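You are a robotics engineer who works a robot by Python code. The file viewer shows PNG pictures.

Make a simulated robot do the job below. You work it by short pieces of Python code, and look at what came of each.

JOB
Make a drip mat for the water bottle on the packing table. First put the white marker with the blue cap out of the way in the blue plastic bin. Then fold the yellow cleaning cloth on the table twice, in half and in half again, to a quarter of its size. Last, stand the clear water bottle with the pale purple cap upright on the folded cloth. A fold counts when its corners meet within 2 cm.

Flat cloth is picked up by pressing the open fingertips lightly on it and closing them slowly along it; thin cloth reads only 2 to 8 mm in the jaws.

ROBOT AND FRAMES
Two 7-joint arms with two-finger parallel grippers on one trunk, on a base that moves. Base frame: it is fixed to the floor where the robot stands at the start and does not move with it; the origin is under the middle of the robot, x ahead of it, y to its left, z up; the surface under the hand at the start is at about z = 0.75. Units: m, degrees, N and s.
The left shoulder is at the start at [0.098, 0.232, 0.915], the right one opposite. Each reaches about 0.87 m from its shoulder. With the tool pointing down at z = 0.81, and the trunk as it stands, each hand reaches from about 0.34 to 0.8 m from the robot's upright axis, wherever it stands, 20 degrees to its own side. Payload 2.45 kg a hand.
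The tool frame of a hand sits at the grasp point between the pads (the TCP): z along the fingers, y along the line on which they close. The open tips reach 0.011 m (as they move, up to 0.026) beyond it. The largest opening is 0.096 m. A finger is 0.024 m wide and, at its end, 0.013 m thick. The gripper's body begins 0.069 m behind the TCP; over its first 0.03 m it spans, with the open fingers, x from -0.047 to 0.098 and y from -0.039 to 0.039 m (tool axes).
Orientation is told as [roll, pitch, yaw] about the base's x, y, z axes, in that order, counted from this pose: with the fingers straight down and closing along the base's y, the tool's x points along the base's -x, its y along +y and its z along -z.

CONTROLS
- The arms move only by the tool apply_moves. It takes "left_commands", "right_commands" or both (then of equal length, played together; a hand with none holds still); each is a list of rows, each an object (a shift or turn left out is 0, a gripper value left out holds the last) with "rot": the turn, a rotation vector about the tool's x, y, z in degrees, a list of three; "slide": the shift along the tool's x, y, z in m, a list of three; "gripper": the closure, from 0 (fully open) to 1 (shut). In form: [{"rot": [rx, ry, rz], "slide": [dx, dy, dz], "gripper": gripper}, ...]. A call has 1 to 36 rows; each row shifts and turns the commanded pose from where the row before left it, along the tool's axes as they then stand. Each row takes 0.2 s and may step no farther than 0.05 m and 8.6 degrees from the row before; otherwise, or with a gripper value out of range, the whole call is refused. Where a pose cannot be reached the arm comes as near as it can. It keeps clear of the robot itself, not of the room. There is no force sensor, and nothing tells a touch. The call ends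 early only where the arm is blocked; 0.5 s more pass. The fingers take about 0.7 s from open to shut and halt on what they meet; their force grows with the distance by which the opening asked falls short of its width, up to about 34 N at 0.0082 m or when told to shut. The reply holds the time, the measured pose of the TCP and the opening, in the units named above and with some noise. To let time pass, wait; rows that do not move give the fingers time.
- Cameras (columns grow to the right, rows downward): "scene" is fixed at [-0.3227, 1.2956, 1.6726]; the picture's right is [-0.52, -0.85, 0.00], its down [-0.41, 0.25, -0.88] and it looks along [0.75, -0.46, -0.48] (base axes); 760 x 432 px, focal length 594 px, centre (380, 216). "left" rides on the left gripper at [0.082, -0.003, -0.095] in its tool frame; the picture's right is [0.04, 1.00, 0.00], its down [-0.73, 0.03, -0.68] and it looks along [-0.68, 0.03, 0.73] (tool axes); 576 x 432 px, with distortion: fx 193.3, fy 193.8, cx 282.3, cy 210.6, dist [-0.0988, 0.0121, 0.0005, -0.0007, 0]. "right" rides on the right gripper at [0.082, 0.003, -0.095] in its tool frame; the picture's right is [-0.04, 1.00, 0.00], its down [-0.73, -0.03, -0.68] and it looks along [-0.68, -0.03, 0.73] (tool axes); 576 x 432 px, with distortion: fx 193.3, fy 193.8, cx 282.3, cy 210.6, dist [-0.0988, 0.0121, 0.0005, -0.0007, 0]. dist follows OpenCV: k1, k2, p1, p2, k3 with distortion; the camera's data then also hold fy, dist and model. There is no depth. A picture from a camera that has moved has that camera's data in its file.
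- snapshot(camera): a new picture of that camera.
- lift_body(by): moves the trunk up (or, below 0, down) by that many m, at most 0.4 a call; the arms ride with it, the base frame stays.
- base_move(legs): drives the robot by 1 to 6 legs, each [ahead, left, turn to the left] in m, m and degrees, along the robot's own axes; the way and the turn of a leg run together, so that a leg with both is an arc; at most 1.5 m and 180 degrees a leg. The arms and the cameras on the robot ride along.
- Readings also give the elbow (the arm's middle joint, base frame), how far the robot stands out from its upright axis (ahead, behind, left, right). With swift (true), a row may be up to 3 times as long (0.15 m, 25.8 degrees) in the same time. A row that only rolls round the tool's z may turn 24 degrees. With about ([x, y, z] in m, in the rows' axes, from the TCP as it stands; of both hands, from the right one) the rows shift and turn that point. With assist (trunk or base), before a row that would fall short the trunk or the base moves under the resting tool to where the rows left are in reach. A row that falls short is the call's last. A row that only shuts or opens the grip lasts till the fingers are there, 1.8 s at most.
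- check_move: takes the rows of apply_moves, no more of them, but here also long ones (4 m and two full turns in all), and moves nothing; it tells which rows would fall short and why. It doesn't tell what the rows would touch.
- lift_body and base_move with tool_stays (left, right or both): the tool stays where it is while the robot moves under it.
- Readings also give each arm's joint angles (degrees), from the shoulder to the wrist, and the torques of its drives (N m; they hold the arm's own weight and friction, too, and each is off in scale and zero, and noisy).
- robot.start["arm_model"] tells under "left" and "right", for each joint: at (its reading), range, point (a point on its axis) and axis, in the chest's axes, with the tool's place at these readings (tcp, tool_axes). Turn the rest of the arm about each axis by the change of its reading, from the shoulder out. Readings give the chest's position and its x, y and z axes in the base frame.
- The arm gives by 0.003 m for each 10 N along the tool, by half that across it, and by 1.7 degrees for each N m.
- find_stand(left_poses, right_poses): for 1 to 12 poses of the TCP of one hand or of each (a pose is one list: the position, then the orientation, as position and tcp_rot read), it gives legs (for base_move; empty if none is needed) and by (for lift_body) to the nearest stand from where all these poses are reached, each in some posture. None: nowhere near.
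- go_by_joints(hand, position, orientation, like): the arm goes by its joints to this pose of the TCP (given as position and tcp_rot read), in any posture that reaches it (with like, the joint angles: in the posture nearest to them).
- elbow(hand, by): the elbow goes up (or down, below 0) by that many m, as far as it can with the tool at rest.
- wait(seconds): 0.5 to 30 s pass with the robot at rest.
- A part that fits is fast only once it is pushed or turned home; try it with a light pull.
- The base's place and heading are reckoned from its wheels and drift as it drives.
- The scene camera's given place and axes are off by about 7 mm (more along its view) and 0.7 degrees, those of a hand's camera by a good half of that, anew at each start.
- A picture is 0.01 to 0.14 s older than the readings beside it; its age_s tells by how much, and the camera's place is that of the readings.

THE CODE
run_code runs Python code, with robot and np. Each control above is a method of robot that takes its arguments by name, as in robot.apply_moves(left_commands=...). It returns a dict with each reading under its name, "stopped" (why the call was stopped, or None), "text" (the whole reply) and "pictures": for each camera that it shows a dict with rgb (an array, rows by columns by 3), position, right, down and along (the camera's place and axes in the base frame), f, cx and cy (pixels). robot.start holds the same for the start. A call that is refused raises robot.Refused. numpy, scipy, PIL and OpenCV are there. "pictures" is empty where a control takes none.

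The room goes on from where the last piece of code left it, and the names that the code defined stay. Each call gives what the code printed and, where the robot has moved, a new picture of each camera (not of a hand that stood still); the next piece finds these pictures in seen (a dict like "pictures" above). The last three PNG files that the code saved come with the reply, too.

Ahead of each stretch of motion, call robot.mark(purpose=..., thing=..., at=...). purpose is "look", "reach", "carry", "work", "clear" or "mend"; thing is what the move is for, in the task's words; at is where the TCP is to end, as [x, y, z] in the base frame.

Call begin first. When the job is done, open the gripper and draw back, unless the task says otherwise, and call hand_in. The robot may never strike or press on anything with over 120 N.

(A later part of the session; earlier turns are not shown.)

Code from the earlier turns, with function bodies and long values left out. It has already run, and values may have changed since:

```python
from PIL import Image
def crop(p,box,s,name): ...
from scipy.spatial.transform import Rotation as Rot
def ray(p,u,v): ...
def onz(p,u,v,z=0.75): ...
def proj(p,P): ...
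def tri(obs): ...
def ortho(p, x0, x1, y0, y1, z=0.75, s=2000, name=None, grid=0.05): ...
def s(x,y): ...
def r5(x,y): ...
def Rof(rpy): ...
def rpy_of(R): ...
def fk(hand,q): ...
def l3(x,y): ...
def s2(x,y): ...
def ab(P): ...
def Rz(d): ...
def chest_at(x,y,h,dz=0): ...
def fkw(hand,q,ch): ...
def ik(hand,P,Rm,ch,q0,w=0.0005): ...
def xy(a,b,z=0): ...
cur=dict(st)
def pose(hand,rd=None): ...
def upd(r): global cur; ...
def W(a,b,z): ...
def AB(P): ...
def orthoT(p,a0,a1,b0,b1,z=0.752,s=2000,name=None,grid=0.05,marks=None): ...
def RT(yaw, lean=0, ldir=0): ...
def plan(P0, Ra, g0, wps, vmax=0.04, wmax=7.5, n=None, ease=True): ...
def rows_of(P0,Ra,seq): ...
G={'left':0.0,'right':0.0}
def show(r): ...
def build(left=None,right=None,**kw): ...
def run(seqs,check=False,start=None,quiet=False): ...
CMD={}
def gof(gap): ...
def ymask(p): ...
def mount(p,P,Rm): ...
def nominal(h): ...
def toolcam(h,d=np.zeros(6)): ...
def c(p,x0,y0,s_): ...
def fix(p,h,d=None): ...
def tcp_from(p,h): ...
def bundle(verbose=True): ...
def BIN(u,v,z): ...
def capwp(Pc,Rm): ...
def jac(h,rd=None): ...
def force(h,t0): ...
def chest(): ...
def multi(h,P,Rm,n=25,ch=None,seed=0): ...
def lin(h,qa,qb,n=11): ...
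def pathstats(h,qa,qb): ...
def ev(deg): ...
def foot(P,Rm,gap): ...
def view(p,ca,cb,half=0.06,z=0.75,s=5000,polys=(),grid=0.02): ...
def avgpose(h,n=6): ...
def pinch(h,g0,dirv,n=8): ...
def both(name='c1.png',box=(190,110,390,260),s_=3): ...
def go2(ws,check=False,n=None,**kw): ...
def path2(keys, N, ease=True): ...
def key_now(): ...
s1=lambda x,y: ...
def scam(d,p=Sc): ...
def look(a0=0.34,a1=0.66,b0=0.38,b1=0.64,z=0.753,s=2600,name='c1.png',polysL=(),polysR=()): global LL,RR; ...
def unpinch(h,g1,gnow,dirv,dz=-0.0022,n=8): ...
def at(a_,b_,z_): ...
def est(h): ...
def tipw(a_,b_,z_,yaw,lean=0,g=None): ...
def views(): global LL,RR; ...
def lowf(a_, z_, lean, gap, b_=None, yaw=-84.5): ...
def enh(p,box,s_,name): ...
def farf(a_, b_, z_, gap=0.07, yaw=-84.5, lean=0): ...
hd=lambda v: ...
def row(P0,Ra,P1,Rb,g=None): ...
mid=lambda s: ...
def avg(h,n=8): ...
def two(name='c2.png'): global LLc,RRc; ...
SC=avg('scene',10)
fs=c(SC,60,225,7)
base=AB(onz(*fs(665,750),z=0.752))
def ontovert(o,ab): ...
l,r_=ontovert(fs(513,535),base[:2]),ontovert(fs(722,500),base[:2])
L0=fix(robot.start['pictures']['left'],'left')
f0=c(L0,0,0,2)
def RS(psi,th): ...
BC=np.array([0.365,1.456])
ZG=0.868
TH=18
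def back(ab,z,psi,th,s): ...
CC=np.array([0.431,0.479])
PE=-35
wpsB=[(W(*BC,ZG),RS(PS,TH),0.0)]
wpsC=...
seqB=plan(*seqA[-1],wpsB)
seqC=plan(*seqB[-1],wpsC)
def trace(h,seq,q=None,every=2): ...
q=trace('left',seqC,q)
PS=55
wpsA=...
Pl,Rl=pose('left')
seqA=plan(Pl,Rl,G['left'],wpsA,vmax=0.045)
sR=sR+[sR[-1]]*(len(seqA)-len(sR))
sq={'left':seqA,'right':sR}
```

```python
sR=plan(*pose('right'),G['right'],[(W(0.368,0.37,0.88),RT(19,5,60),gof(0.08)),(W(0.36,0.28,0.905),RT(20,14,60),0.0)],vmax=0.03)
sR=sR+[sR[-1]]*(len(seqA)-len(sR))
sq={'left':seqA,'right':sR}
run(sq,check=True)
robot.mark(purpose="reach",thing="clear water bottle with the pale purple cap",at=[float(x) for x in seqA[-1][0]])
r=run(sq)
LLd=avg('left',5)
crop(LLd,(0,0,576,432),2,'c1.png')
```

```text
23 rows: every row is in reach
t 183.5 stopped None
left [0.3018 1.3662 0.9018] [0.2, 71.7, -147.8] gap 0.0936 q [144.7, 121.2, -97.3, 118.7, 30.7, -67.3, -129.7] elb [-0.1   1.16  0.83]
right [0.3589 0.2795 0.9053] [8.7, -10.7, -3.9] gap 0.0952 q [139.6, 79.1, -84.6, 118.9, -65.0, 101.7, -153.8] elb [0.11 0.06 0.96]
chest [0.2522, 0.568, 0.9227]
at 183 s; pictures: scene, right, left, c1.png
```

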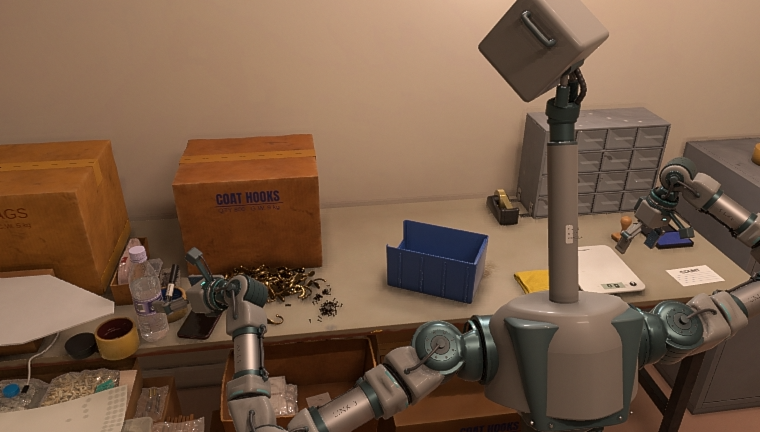

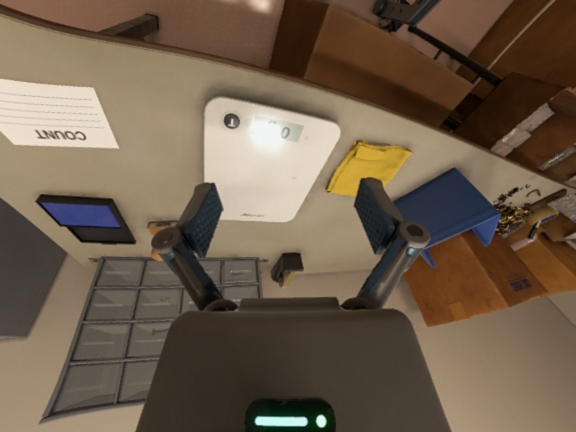

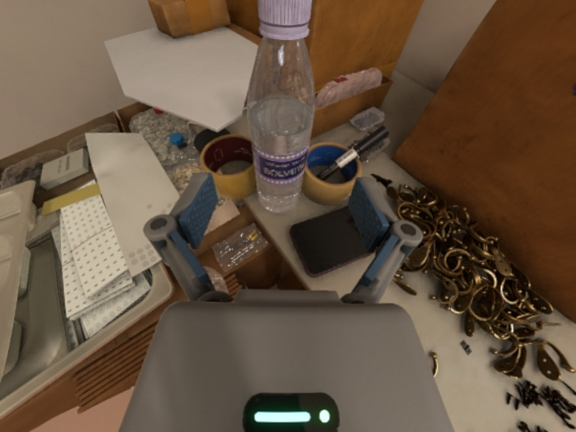

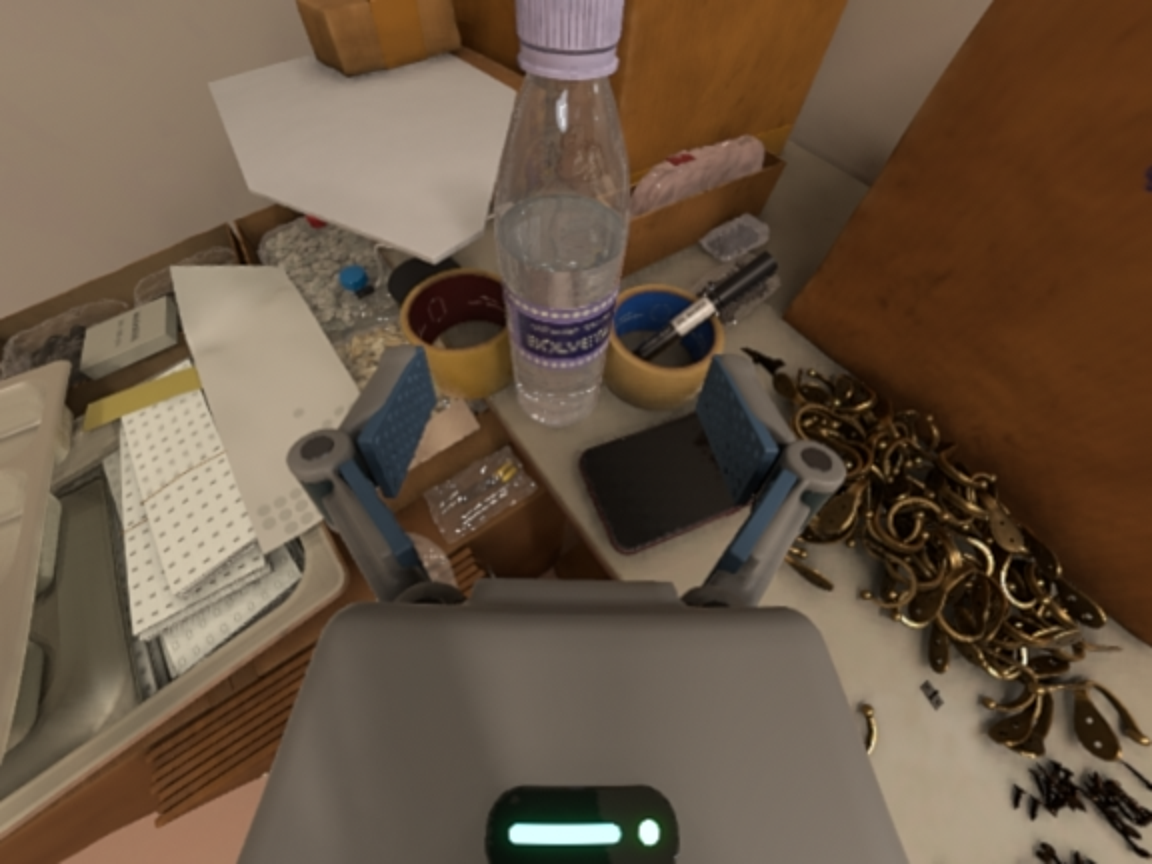

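```python
crop(LLd,(225,0,345,225),6,'c1.png')
fl=c(LLd,0,0,2)
# silhouette pairs (left,right) in the left camera; each pair gives the vertical plane through the axis and the angular width
cam=AB(LLd['position']); print(cam)
for nm,pl_,pr_ in [('cap',(517,25),(621,25)),('ring',(519,62),(616,62)),('upper',(497,200),(629,200)),('water',(497,235),(628,235)),('label top',(506,297),(618,297)),('label bot',(513,350),(607,350)),('low',(516,390),(600,390))]:
    a1=AB(ray(*fl(*pl_))[1]); a2=AB(ray(*fl(*pr_))[1]); h1,h2=hd(a1),hd(a2)
    D=np.linalg.norm(BC-cam[:2]); 
    print(nm,'bearing',round((h1+h2)/2,2),'radius',round(D*np.sin(np.radians(h1-h2)/2),4),'z',round(cam[2]+a1[2]/np.linalg.norm(a1[:2])*D*np.cos(np.radians(h1-h2)/2),3))
print('bearing of BC',hd(BC-cam[:2]))
print('base front',AB(onz(*fl(557,427),z=0.751)))
print('table edge',AB(onz(*fl(500,420),z=0.749)),AB(onz(*fl(615,575),z=0.749)))
```

```text
[0.26055842 1.31655498 1.00559753]
cap bearing 54.33 radius 0.0176 z 0.969
ring bearing 54.36 radius 0.0173 z 0.958
upper bearing 54.41 radius 0.0302 z 0.906
water bearing 54.32 radius 0.0324 z 0.888
label top bearing 54.06 radius 0.0325 z 0.848
label bot bearing 54.09 radius 0.0322 z 0.801
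low bearing 54.26 radius 0.0333 z 0.753
bearing of BC 53.16750961481559
base front [0.34095867 1.42791837 0.751     ]
table edge [0.30900522 1.45782621 0.749     ] [0.31224447 1.32032521 0.749     ]
at 183 s; pictures: c1.png
```

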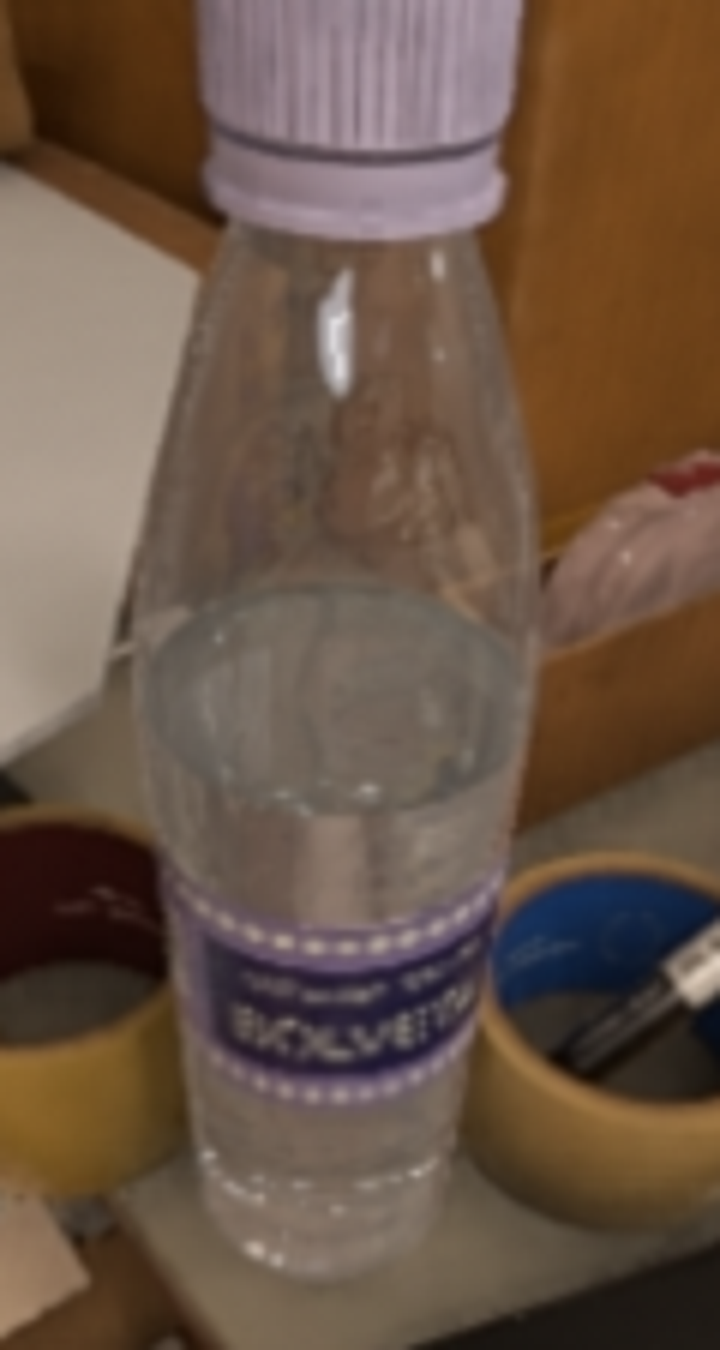

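```python
BC=np.array([0.3595,1.4542]); ZG=0.868
Rb0=RS(PS,TH); PG=W(*BC,ZG)
seq=plan(*CMD['left'],0.0,[(PG,Rb0,0.0)],vmax=0.025)
seq+=[(PG,Rb0,gof(g)) for g in (0.082,0.07,0.062,0.055,0.048,0.048)]
robot.mark(purpose="reach",thing="clear water bottle with the pale purple cap",at=[float(x) for x in PG])
run({'left':seq},check=True,start=dict(CMD))
r=run({'left':seq},start=dict(CMD))
tqL=np.array(cur['left_joint torques'])
crop(avg('scene',3),(60,225,280,375),5,'c1.png')
```

```text
13 rows: every row is in reach
t 187.4 stopped None
left [0.3591 1.453  0.8664] [0.3, 71.7, -147.6] gap 0.0555 q [145.2, 110.7, -107.2, 95.5, 28.7, -51.3, -127.3] elb [-0.05  1.18  0.86]
right [0.3594 0.2793 0.9054] [8.7, -10.7, -3.9] gap 0.0952 q [139.6, 79.1, -84.5, 118.8, -65.0, 101.7, -153.8] elb [0.11 0.06 0.96]
chest [0.2524, 0.568, 0.9227]
at 187 s; pictures: scene, left, c1.png
```

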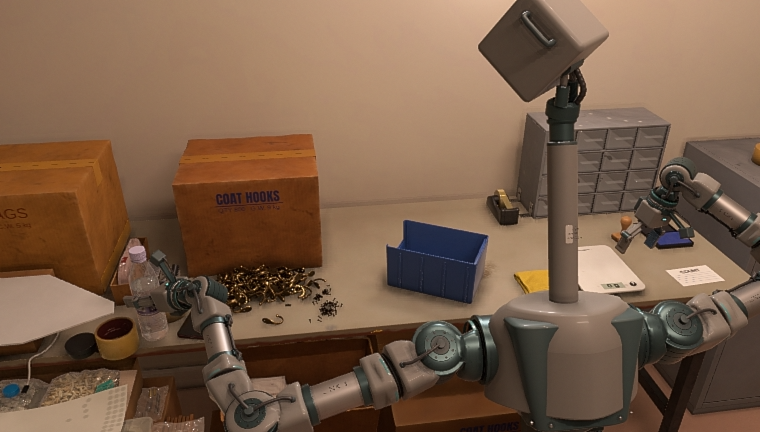

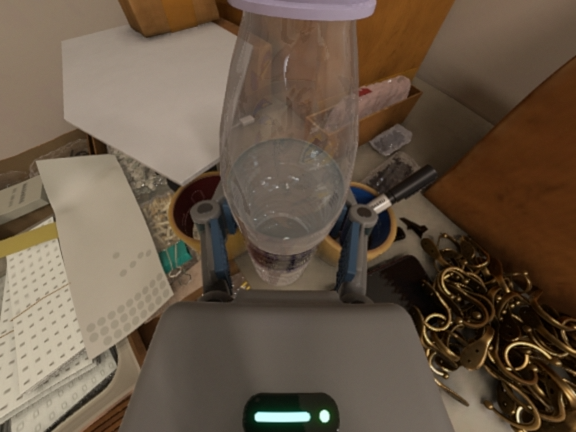

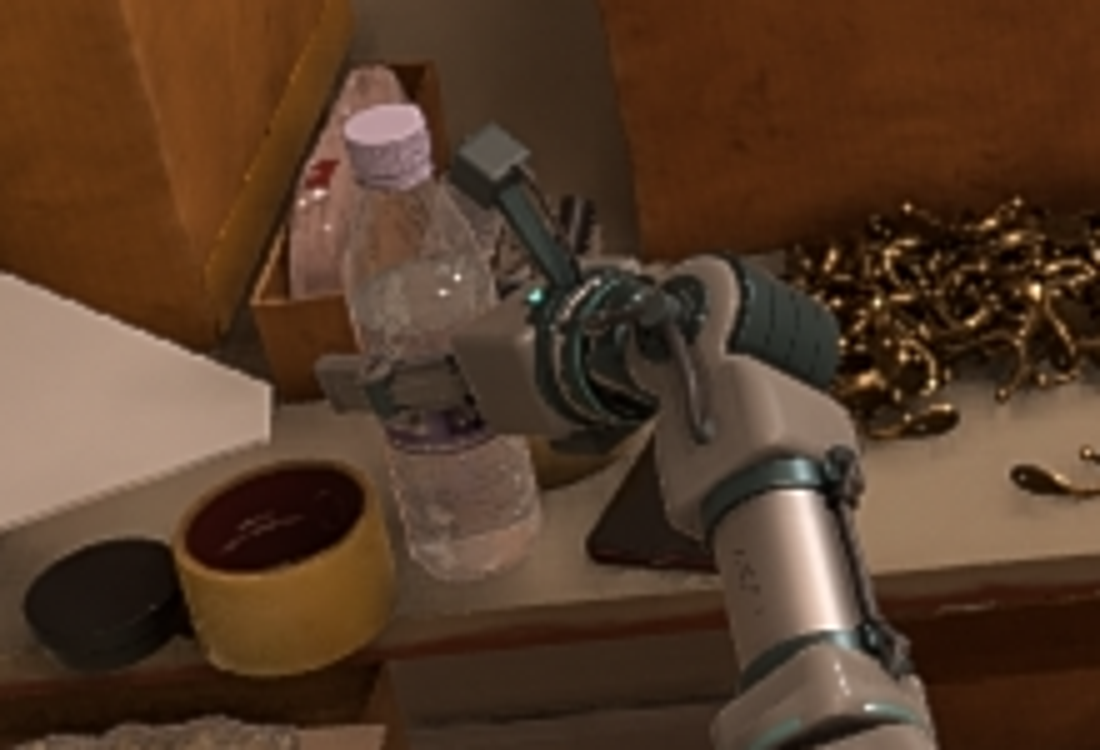

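```python
gB=gof(0.044)
L_before=avg('left',3)
wps=[(W(*BC,ZG+0.055),Rb0,gB),(W(BC[0]+0.002,BC[1]-0.012,ZG+0.09),RS(54,TH),gB)]
seq=plan(*CMD['left'],gB,wps,vmax=0.025)
robot.mark(purpose="carry",thing="clear water bottle with the pale purple cap",at=[float(x) for x in wps[-1][0]])
run({'left':seq},check=True,start=dict(CMD))
r=run({'left':seq},start=dict(CMD))
print(force('left',tqL))
L_after=avg('left',3)
Image.fromarray(np.hstack([np.array(Image.fromarray(p_['rgb']).crop((170,0,410,310)).resize((720,930),Image.BICUBIC)) for p_ in (L_before,L_after)])).save('c2.png')
crop(avg('scene',3),(60,185,280,375),5,'c1.png')
```

```text
6 rows: every row is in reach
t 188.9 stopped None
left [0.3634 1.4425 0.9562] [0.9, 71.7, -148.2] gap 0.0553 q [145.5, 105.9, -94.4, 94.8, 37.2, -60.8, -138.2] elb [-0.03  1.19  0.88]
right [0.361  0.2789 0.9052] [8.7, -10.7, -3.9] gap 0.0952 q [139.7, 79.2, -84.4, 118.7, -65.0, 101.8, -153.9] elb [0.11 0.06 0.96]
chest [0.2529, 0.569, 0.9214]
(array([-0.5, -1.4,  4.8]), array([ 2.1, -1.5,  1.7,  1.2, -0.6,  1. ,  0. ]))
at 189 s; pictures: scene, left, c2.png, c1.png
```

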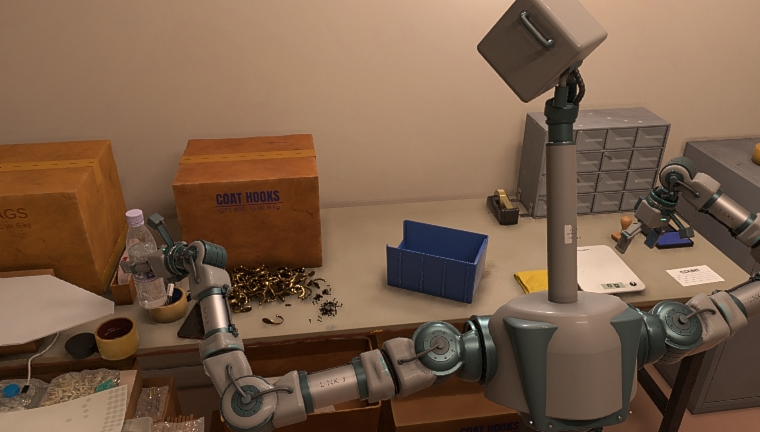

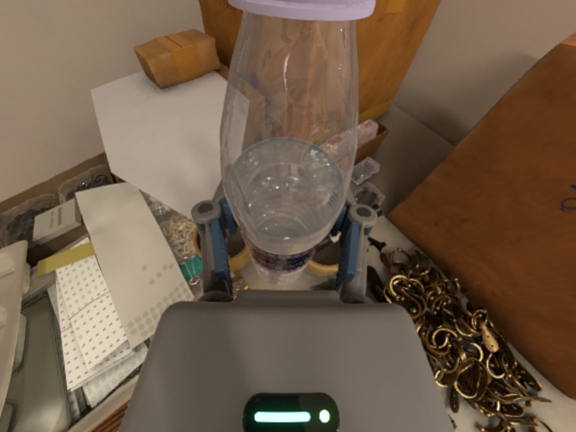

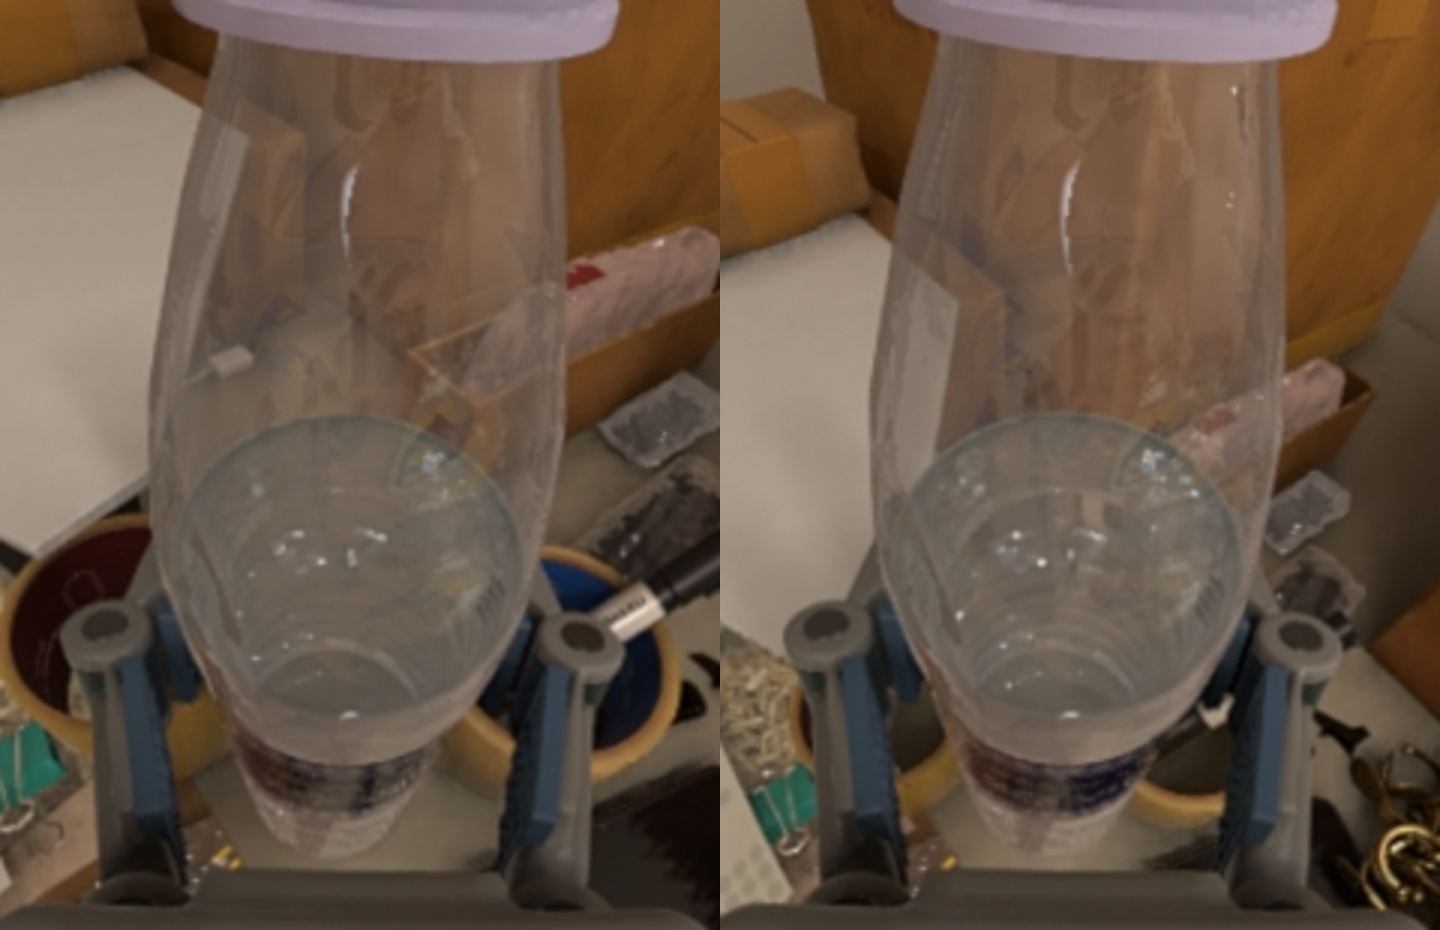

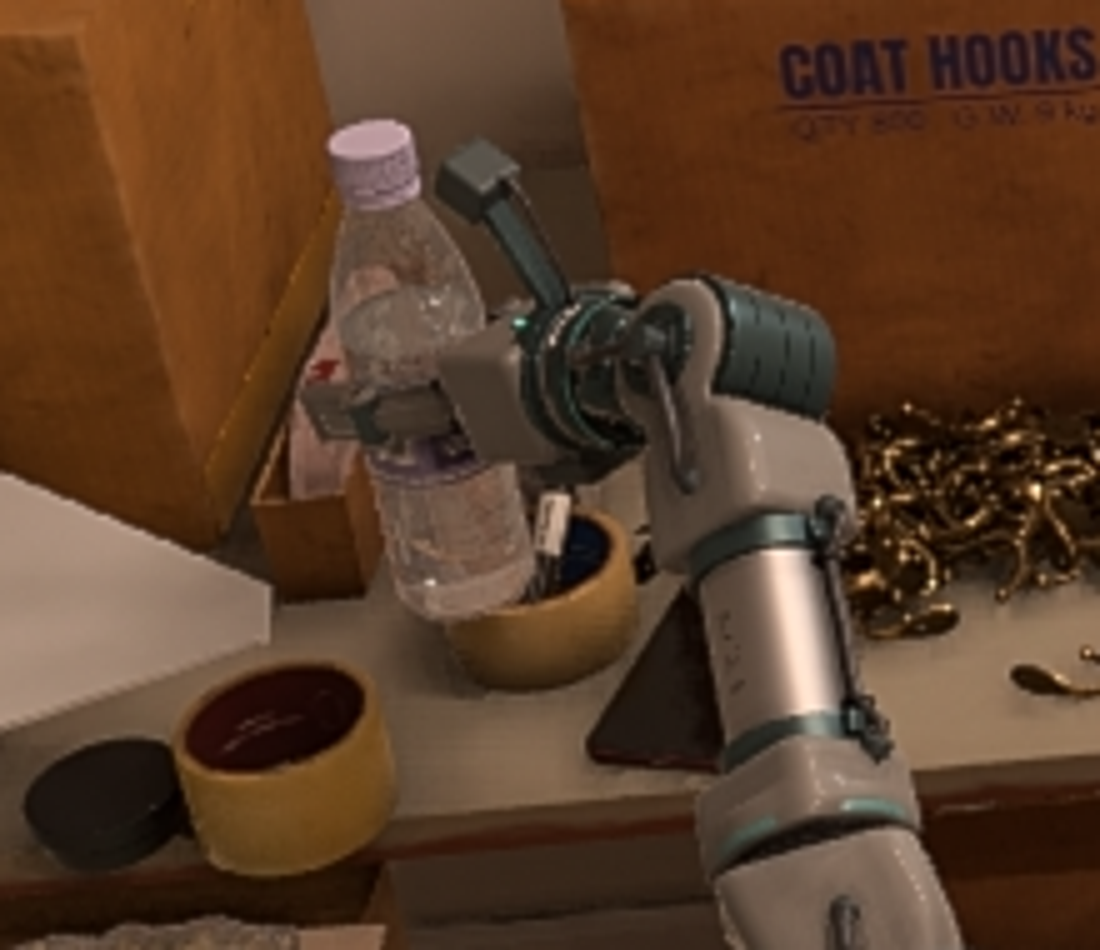

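```python
CC=np.array([0.430,0.478]); PE=-42
wpsC=[(W(0.395,1.33,1.0),RS(46,TH),gB),(W(0.48,1.05,1.027),RS(21,TH),gB),(W(0.505,0.8,1.03),RS(-8,TH),gB),(W(0.455,0.55,1.018),RS(-35,TH),gB),(W(CC[0]+0.002,CC[1]+0.004,0.955),RS(PE+1,TH),gB),(W(*CC,0.905),RS(PE,TH),gB)]
seqC=plan(*CMD['left'],gB,wpsC,vmax=0.04)
print(len(seqC))
run({'left':seqC},check=True,start=dict(CMD))
q=trace('left',seqC,every=3)
ret=[(W(*CC,0.875),RS(PE,TH),0.),(back(CC,0.875,PE,TH,0.07),RS(PE,TH),0.),(back(CC,0.90,PE,TH,0.13),RS(PE,TH+8),0.)]
q=trace('left',ret,q,every=1)
coarse=seqC[2::3]+[seqC[-1]]+ret
run({'left':coarse},check=True,start=dict(CMD))
```

```text
29
29 rows: every row is in reach
0 [0.37 1.43 0.97] [ 145.  105.  -94.   96.   37.  -62. -137.] elb [-0.02  1.19  0.88] wr [0.25 1.27 1.03] 0.0 0.0
3 [0.4  1.33 1.  ] [ 147.  102.  -92.  109.   40.  -73. -134.] elb [-0.01  1.19  0.89] wr [0.26 1.18 1.06] 0.0 0.0
6 [0.43 1.22 1.02] [ 147.   96.  -92.  119.   45.  -77. -128.] elb [0.02 1.2  0.91] wr [0.27 1.1  1.08] 0.0 0.0
9 [0.47 1.1  1.03] [ 147.   86.  -92.  125.   48.  -80. -120.] elb [0.07 1.19 0.94] wr [0.29 1.02 1.09] 0.0 0.0
12 [0.49 0.99 1.03] [ 146.   76.  -91.  130.   51.  -80. -113.] elb [0.12 1.18 0.98] wr [0.3  0.94 1.09] 0.0 0.0
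15 [0.5  0.87 1.03] [ 145.   64.  -90.  131.   53.  -75. -108.] elb [0.18 1.15 1.01] wr [0.31 0.87 1.09] 0.0 0.0
18 [0.5  0.75 1.03] [ 143.   51.  -89.  129.   53.  -71. -104.] elb [0.23 1.1  1.04] wr [0.31 0.8  1.09] 0.0 0.0
21 [0.48 0.63 1.03] [ 142.   36.  -87.  127.   52.  -68. -100.] elb [0.28 1.03 1.06] wr [0.3  0.72 1.09] 0.0 0.0
24 [0.45 0.53 1.01] [139.  23. -86. 123.  48. -64. -97.] elb [0.32 0.96 1.07] wr [0.29 0.64 1.07] 0.0 0.0
27 [0.43 0.48 0.92] [129.  16. -92. 125.  31. -65. -90.] elb [0.35 0.92 1.01] wr [0.28 0.61 0.98] 0.0 0.0
28 [0.43 0.48 0.9 ] [128.  16. -93. 125.  29. -65. -90.] elb [0.35 0.92 1.  ] wr [0.28 0.61 0.97] 0.0 0.0
0 [0.43 0.48 0.88] [124.  16. -96. 126.  24. -66. -88.] elb [0.36 0.92 0.98] wr [0.28 0.61 0.94] 0.0 0.0
1 [0.38 0.52 0.9 ] [128.  21. -93. 139.  28. -72. -86.] elb [0.35 0.95 1.  ] wr [0.23 0.65 0.96] 0.0 0.0
2 [0.34 0.56 0.94] [138.  27. -83. 143.  53. -72. -90.] elb [0.31 0.98 1.06] wr [0.2  0.68 1.03] 0.0 0.0
13 rows: every row is in reach
at 189 s; pictures: scene
```

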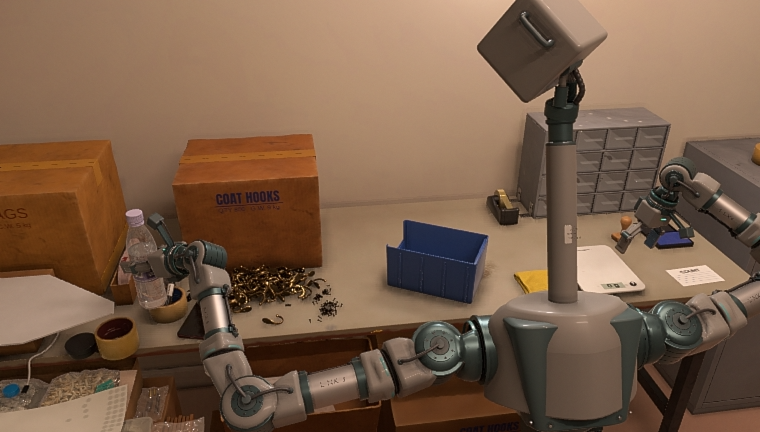

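```python
robot.mark(purpose="carry",thing="clear water bottle with the pale purple cap",at=[float(x) for x in seqC[-1][0]])
r=run({'left':seqC},start=dict(CMD))
tqL=np.array(cur['left_joint torques'])
Pe,Re=est('left'); print(AB(Pe), (Rot.from_matrix(Re@RS(PE,TH).T).as_rotvec(degrees=True)).round(2))
RRe=avg('right',4); LLe=avg('left',3)
crop(RRe,(310,120,490,340),5,'c1.png')
Image.fromarray(np.hstack([np.array(Image.fromarray(p_['rgb']).crop((170,0,410,310)).resize((720,930),Image.BICUBIC)) for p_ in (L_before,LLe)])).save('c2.png')
```

```text
t 195.7 stopped None
left [0.4312 0.4786 0.9053] [0.1, 72.0, 115.5] gap 0.0553 q [129.5, 16.0, -94.2, 126.4, 29.1, -65.2, -87.8] elb [0.35 0.92 1.01]
right [0.3596 0.2778 0.9045] [8.8, -10.7, -3.9] gap 0.0952 q [139.8, 79.0, -84.4, 119.1, -64.9, 101.8, -153.4] elb [0.11 0.06 0.96]
chest [0.253, 0.5655, 0.9223]
[0.43106028 0.47856794 0.90545499] [-0.11 -0.03  0.13]
at 196 s; pictures: scene, left, c1.png, c2.png
```

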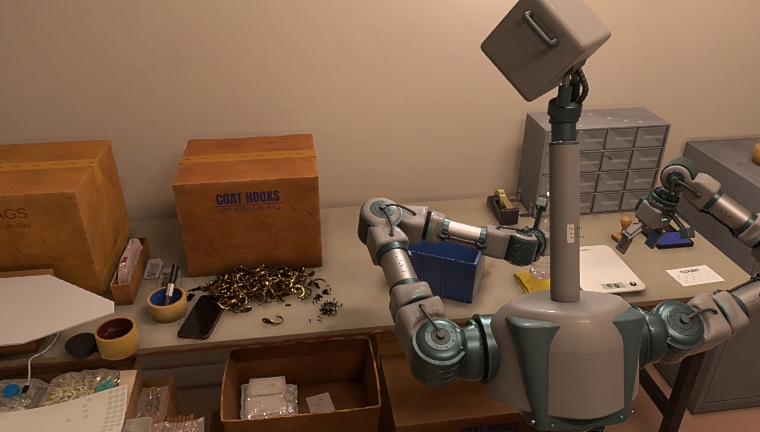

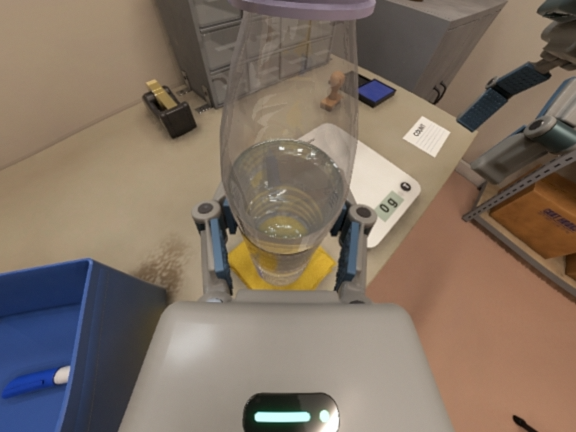

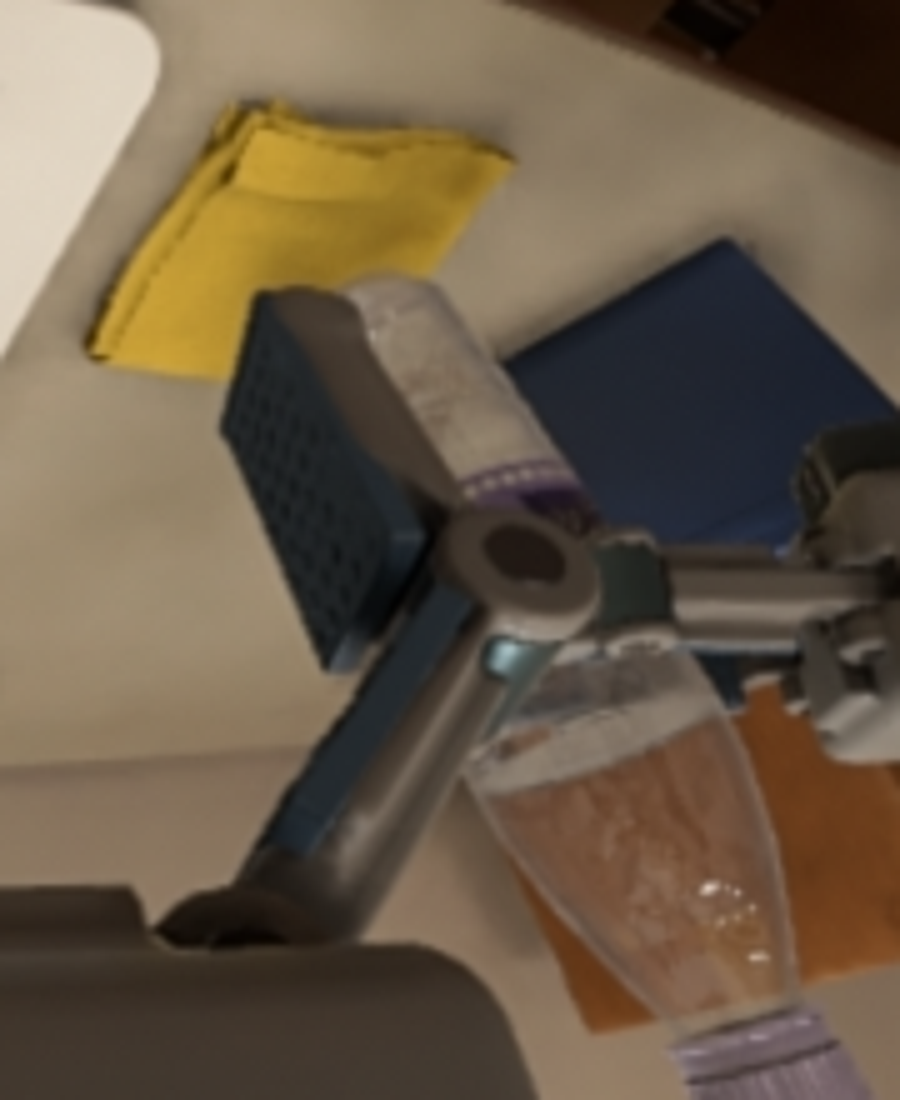

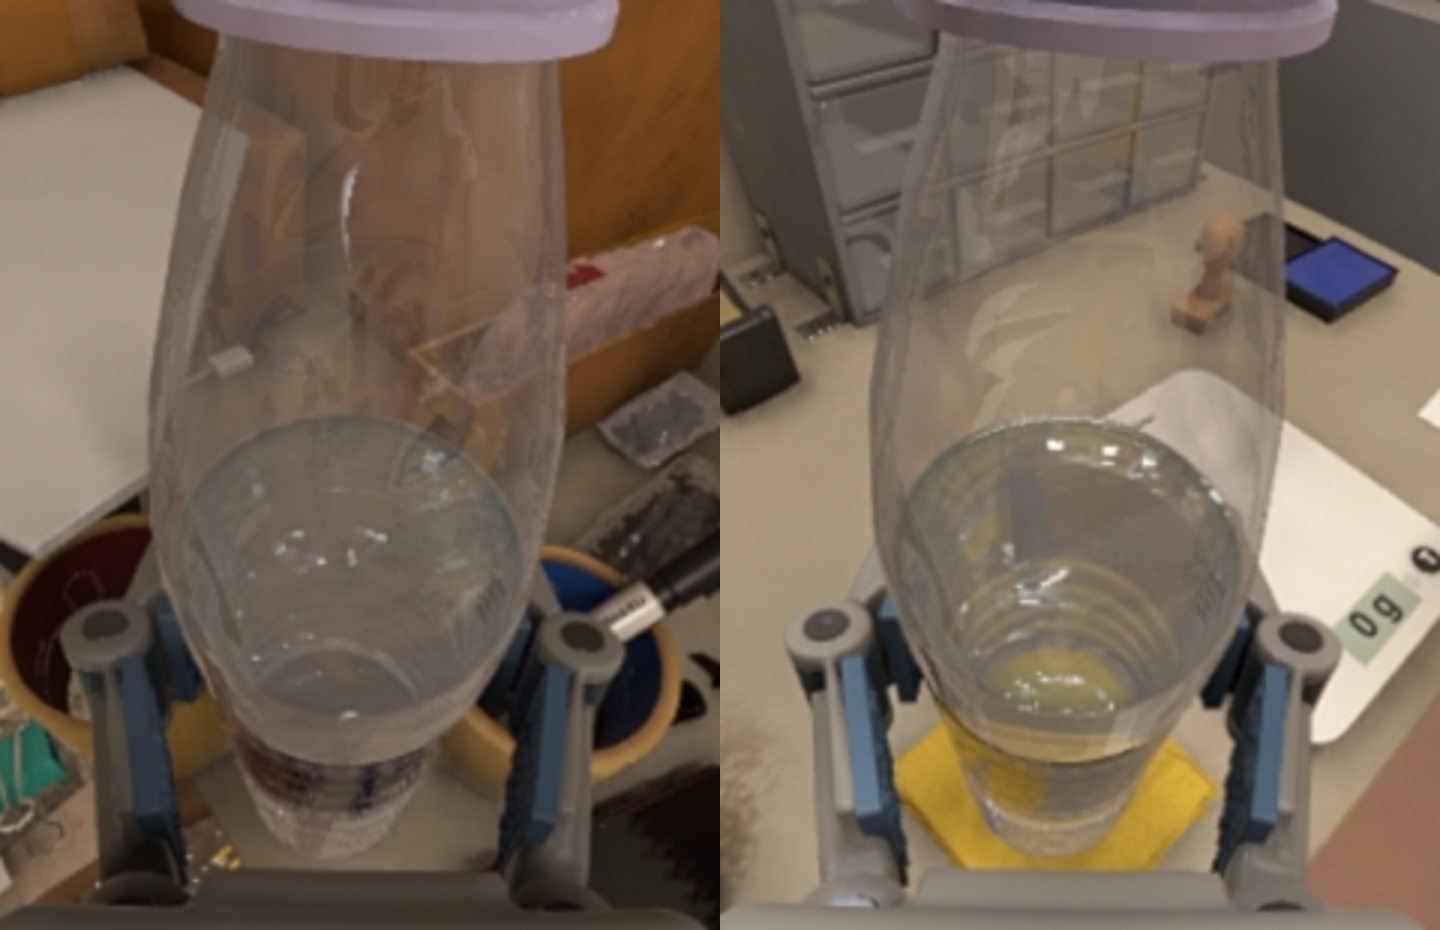

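```python
RP=RS(PE,TH+0.2)
zs=[0.900,0.893,0.886,0.881,0.877,0.874,0.872,0.871]
seq=[(W(CC[0]-0.0005,CC[1],z),RP,gB) for z in zs]
robot.mark(purpose="carry",thing="clear water bottle with the pale purple cap",at=[float(x) for x in seq[-1][0]])
run({'left':seq},check=True,start=dict(CMD))
r=run({'left':seq},start=dict(CMD))
Pe,Re=est('left'); print(AB(Pe), (Rot.from_matrix(Re@RP.T).as_rotvec(degrees=True)).round(2), force('left',tqL))
RRe=avg('right',4); LLe=avg('left',3)
crop(RRe,(310,120,450,260),7,'c1.png')
Image.fromarray(np.hstack([np.array(Image.fromarray(p_['rgb']).crop((170,0,410,310)).resize((720,930),Image.BICUBIC)) for p_ in (L_before,LLe)])).save('c2.png')
```

```text
8 rows: every row is in reach
t 197.6 stopped None
left [0.4295 0.4781 0.8696] [0.0, 72.0, 115.4] gap 0.0553 q [126.0, 15.2, -97.7, 127.3, 22.8, -66.3, -85.3] elb [0.36 0.91 0.99]
right [0.3595 0.2777 0.9045] [8.8, -10.7, -3.9] gap 0.0952 q [139.7, 79.0, -84.4, 119.1, -64.9, 101.8, -153.4] elb [0.11 0.06 0.96]
chest [0.253, 0.5654, 0.9223]
[0.42955862 0.47801118 0.86915969] [-0.22 -0.18  0.15] (array([-2.3,  0.8,  0.4]), array([ 0.2, -0.6,  0.1,  0.9, -0. , -0.2,  0. ]))
at 198 s; pictures: scene, left, c1.png, c2.png
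```

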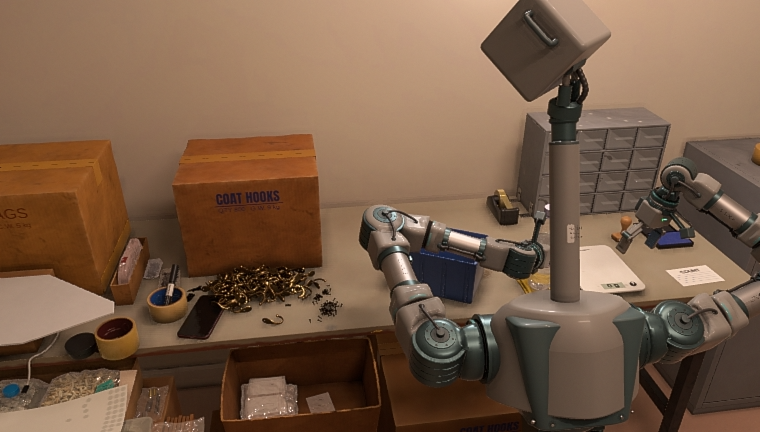

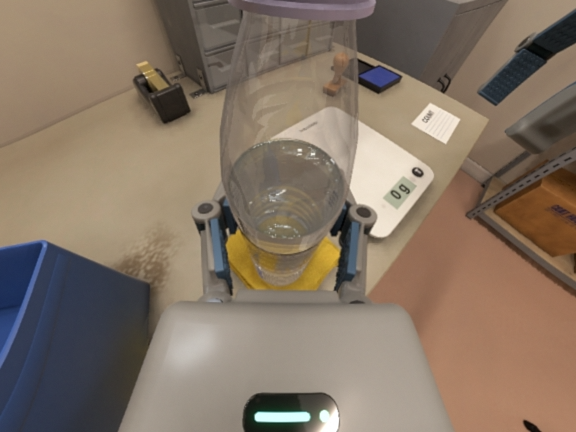

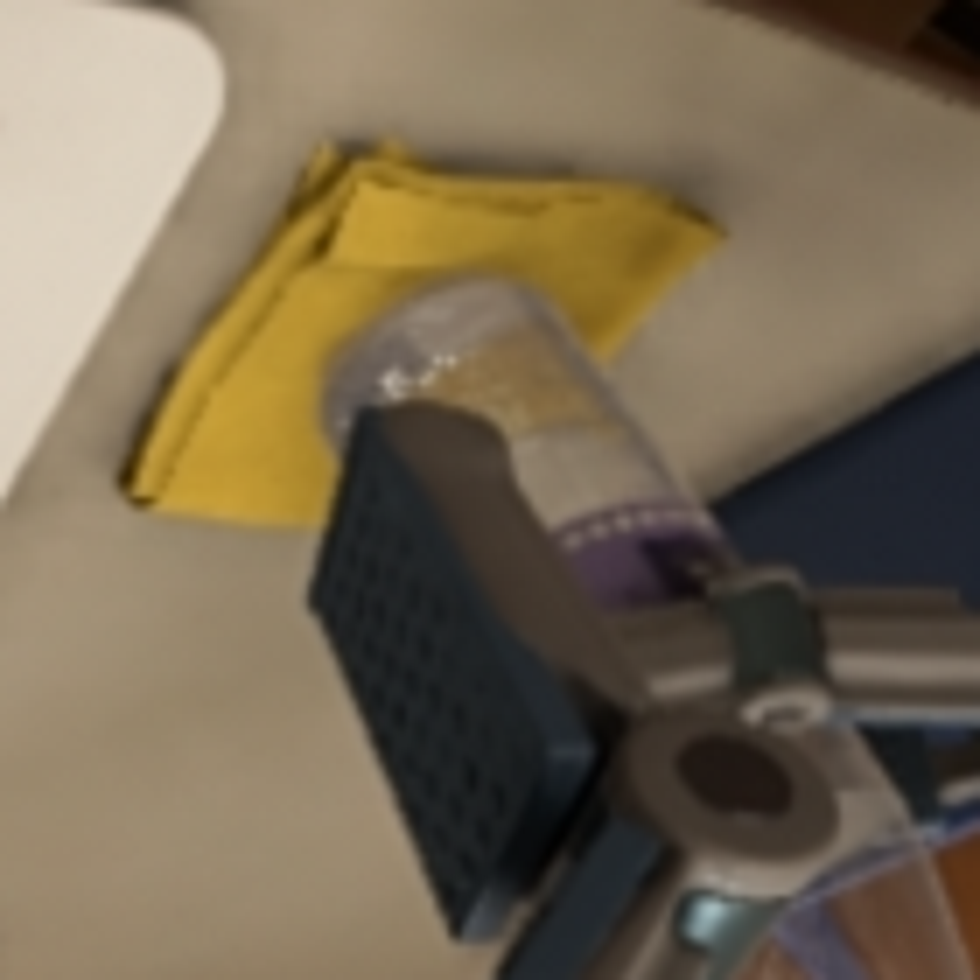

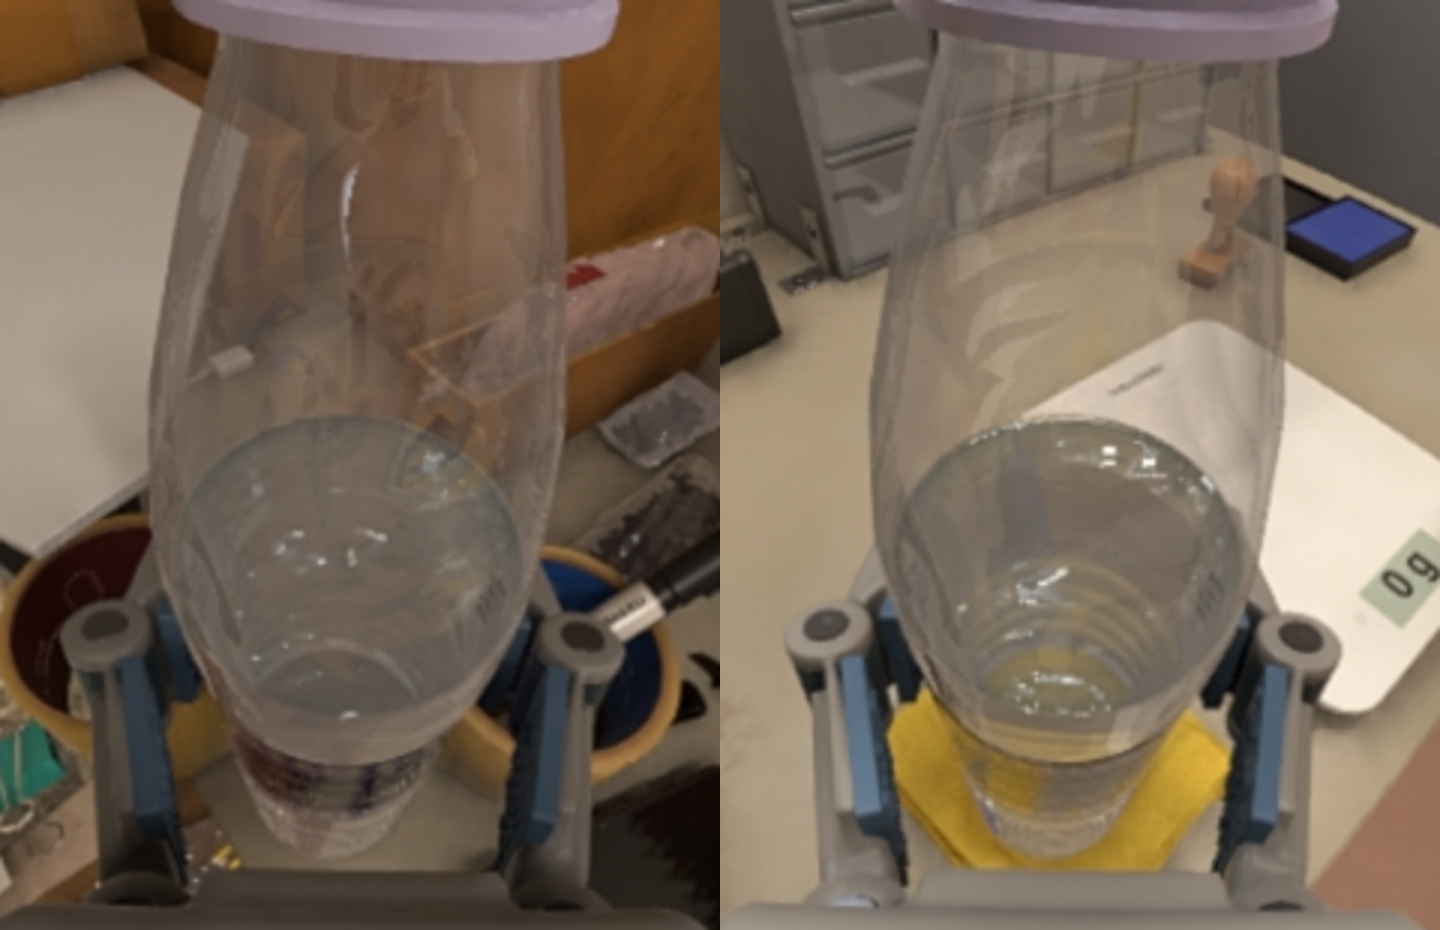

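```python
seq=[(W(CC[0]-0.0005,CC[1],z),RP,gB) for z in (0.8695,0.868)]
robot.mark(purpose="carry",thing="clear water bottle with the pale purple cap",at=[float(x) for x in seq[-1][0]])
r=run({'left':seq},start=dict(CMD))
Pe,Re=est('left'); print(AB(Pe), (Rot.from_matrix(Re@RP.T).as_rotvec(degrees=True)).round(2), force('left',tqL))
RRe=avg('right',4); LLe=avg('left',3)
crop(RRe,(310,120,450,260),7,'c1.png')
```

```text
t 198.4 stopped None
left [0.4301 0.4783 0.8682] [0.0, 72.2, 115.4] gap 0.0553 q [125.8, 15.2, -97.9, 127.3, 22.4, -66.3, -85.2] elb [0.36 0.91 1.  ]
right [0.3594 0.2777 0.9046] [8.8, -10.7, -3.9] gap 0.0952 q [139.7, 79.0, -84.4, 119.1, -64.9, 101.8, -153.4] elb [0.11 0.06 0.96]
chest [0.2527, 0.5656, 0.9225]
[0.42990507 0.47824293 0.86853966] [-0.37 -0.27  0.22] (array([-2.8,  0.9, -4. ]), array([-1.5, -1.3, -1.9,  1.6,  0.6, -0.2,  0.1]))
at 198 s; pictures: scene, c1.png
```

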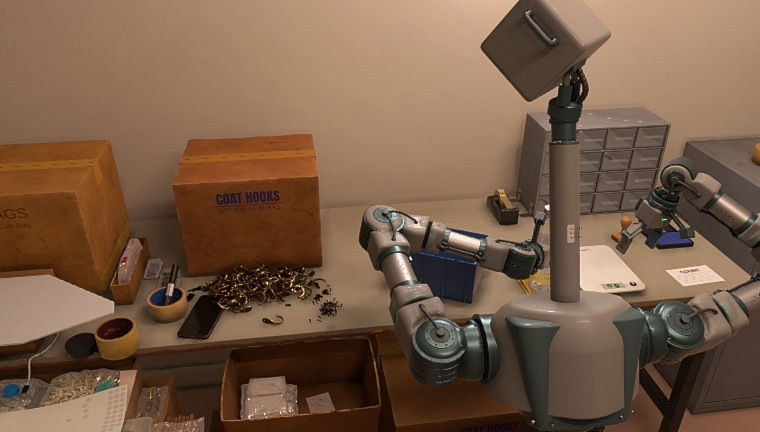

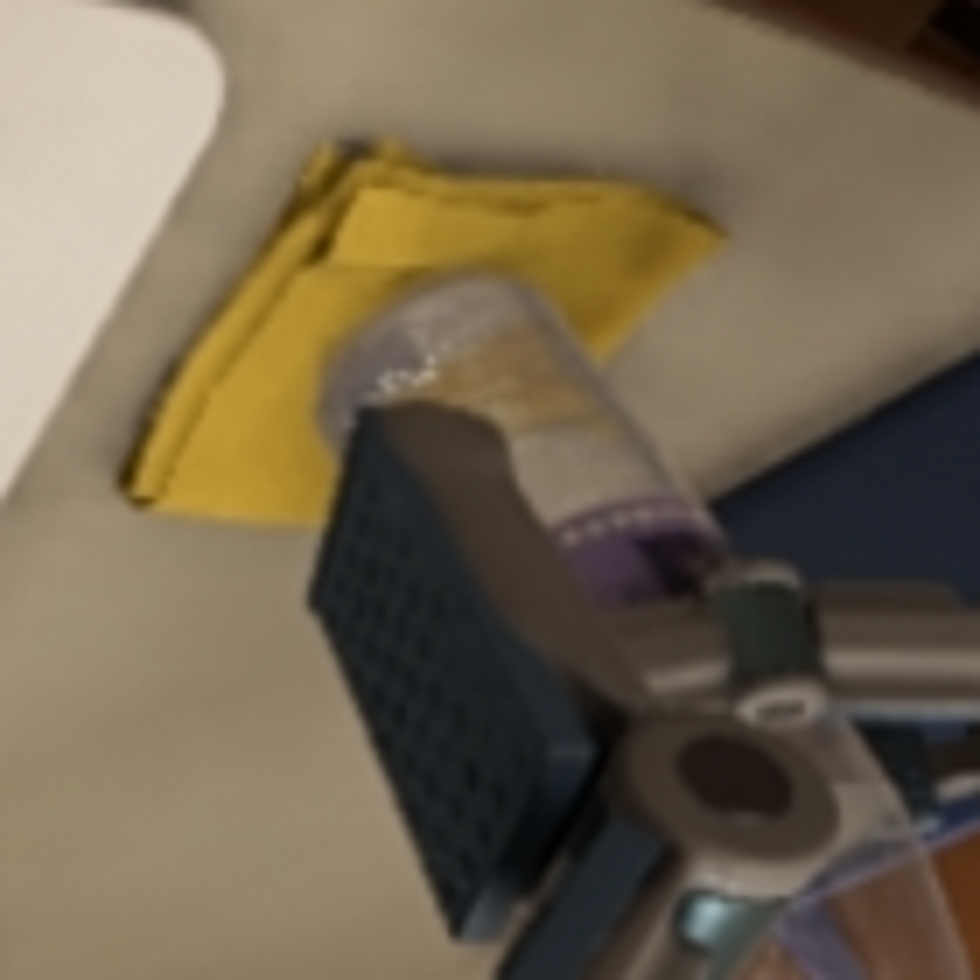

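```python
Pc,Rc_=CMD['left']
seq=[(Pc,Rc_,gof(g)) for g in (0.052,0.057,0.062,0.068,0.078,0.09,0.096,0.096)]
robot.mark(purpose="clear",thing="clear water bottle with the pale purple cap",at=[float(x) for x in Pc])
r=run({'left':seq},start=dict(CMD))
RRe=avg('right',4); LLe=avg('left',3)
crop(RRe,(310,120,490,340),5,'c1.png')
Image.fromarray(np.hstack([np.array(Image.fromarray(p_['rgb']).crop((170,0,410,310)).resize((720,930),Image.BICUBIC)) for p_ in (L_before,LLe)])).save('c2.png')
ret=[(back(CC,0.871,PE,TH,0.055),RS(PE,TH),0.),(back(CC,0.895,PE,TH,0.10),RS(PE,TH+8),0.),(W(0.37,0.61,0.985),RS(PE,TH+24),0.)]
seqX=plan(*CMD['left'],0.,ret,vmax=0.03,wmax=6)
run({'left':seqX},check=True,start=dict(CMD)); trace('left',seqX,every=1);
```

```text
t 200.9 stopped None
left [0.4292 0.4778 0.868 ] [-0.3, 71.7, 115.0] gap 0.0958 q [126.0, 15.2, -97.9, 127.2, 23.1, -66.1, -85.5] elb [0.35 0.91 1.  ]
right [0.3593 0.2777 0.9046] [8.8, -10.7, -3.9] gap 0.0952 q [139.7, 79.0, -84.4, 119.0, -64.9, 101.8, -153.4] elb [0.11 0.06 0.96]
chest [0.2527, 0.5657, 0.9224]
9 rows: every row is in reach
0 [0.42 0.49 0.87] [126.  17. -98. 129.  23. -66. -85.] elb [0.36 0.92 0.99] wr [0.27 0.62 0.94] 0.0 0.0
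1 [0.4  0.5  0.88] [127.  19. -97. 134.  24. -69. -84.] elb [0.35 0.93 1.  ] wr [0.26 0.63 0.94] 0.0 0.0
2 [0.39 0.52 0.89] [130.  21. -95. 138.  29. -70. -84.] elb [0.34 0.94 1.02] wr [0.24 0.65 0.96] 0.0 0.0
3 [0.37 0.53 0.91] [134.  23. -91. 140.  40. -70. -86.] elb [0.33 0.95 1.04] wr [0.22 0.66 0.99] 0.0 0.0
4 [0.36 0.55 0.93] [138.  26. -88. 139.  52. -68. -91.] elb [0.32 0.97 1.06] wr [0.22 0.67 1.03] 0.0 0.0
5 [0.36 0.56 0.95] [141.  30. -85. 137.  65. -66. -99.] elb [0.3  0.99 1.07] wr [0.23 0.68 1.06] 0.0 0.0
6 [0.36 0.59 0.97] [ 143.   33.  -82.  134.   77.  -66. -108.] elb [0.29 1.01 1.08] wr [0.24 0.7  1.09] 0.0 0.0
7 [0.37 0.6  0.98] [ 144.   35.  -80.  131.   85.  -68. -115.] elb [0.28 1.02 1.08] wr [0.25 0.71 1.11] 0.0 0.0
8 [0.37 0.61 0.98] [ 144.   36.  -80.  130.   88.  -68. -118.] elb [0.27 1.03 1.08] wr [0.26 0.71 1.12] 0.0 0.0
at 201 s; pictures: scene, left, c1.png, c2.png
```

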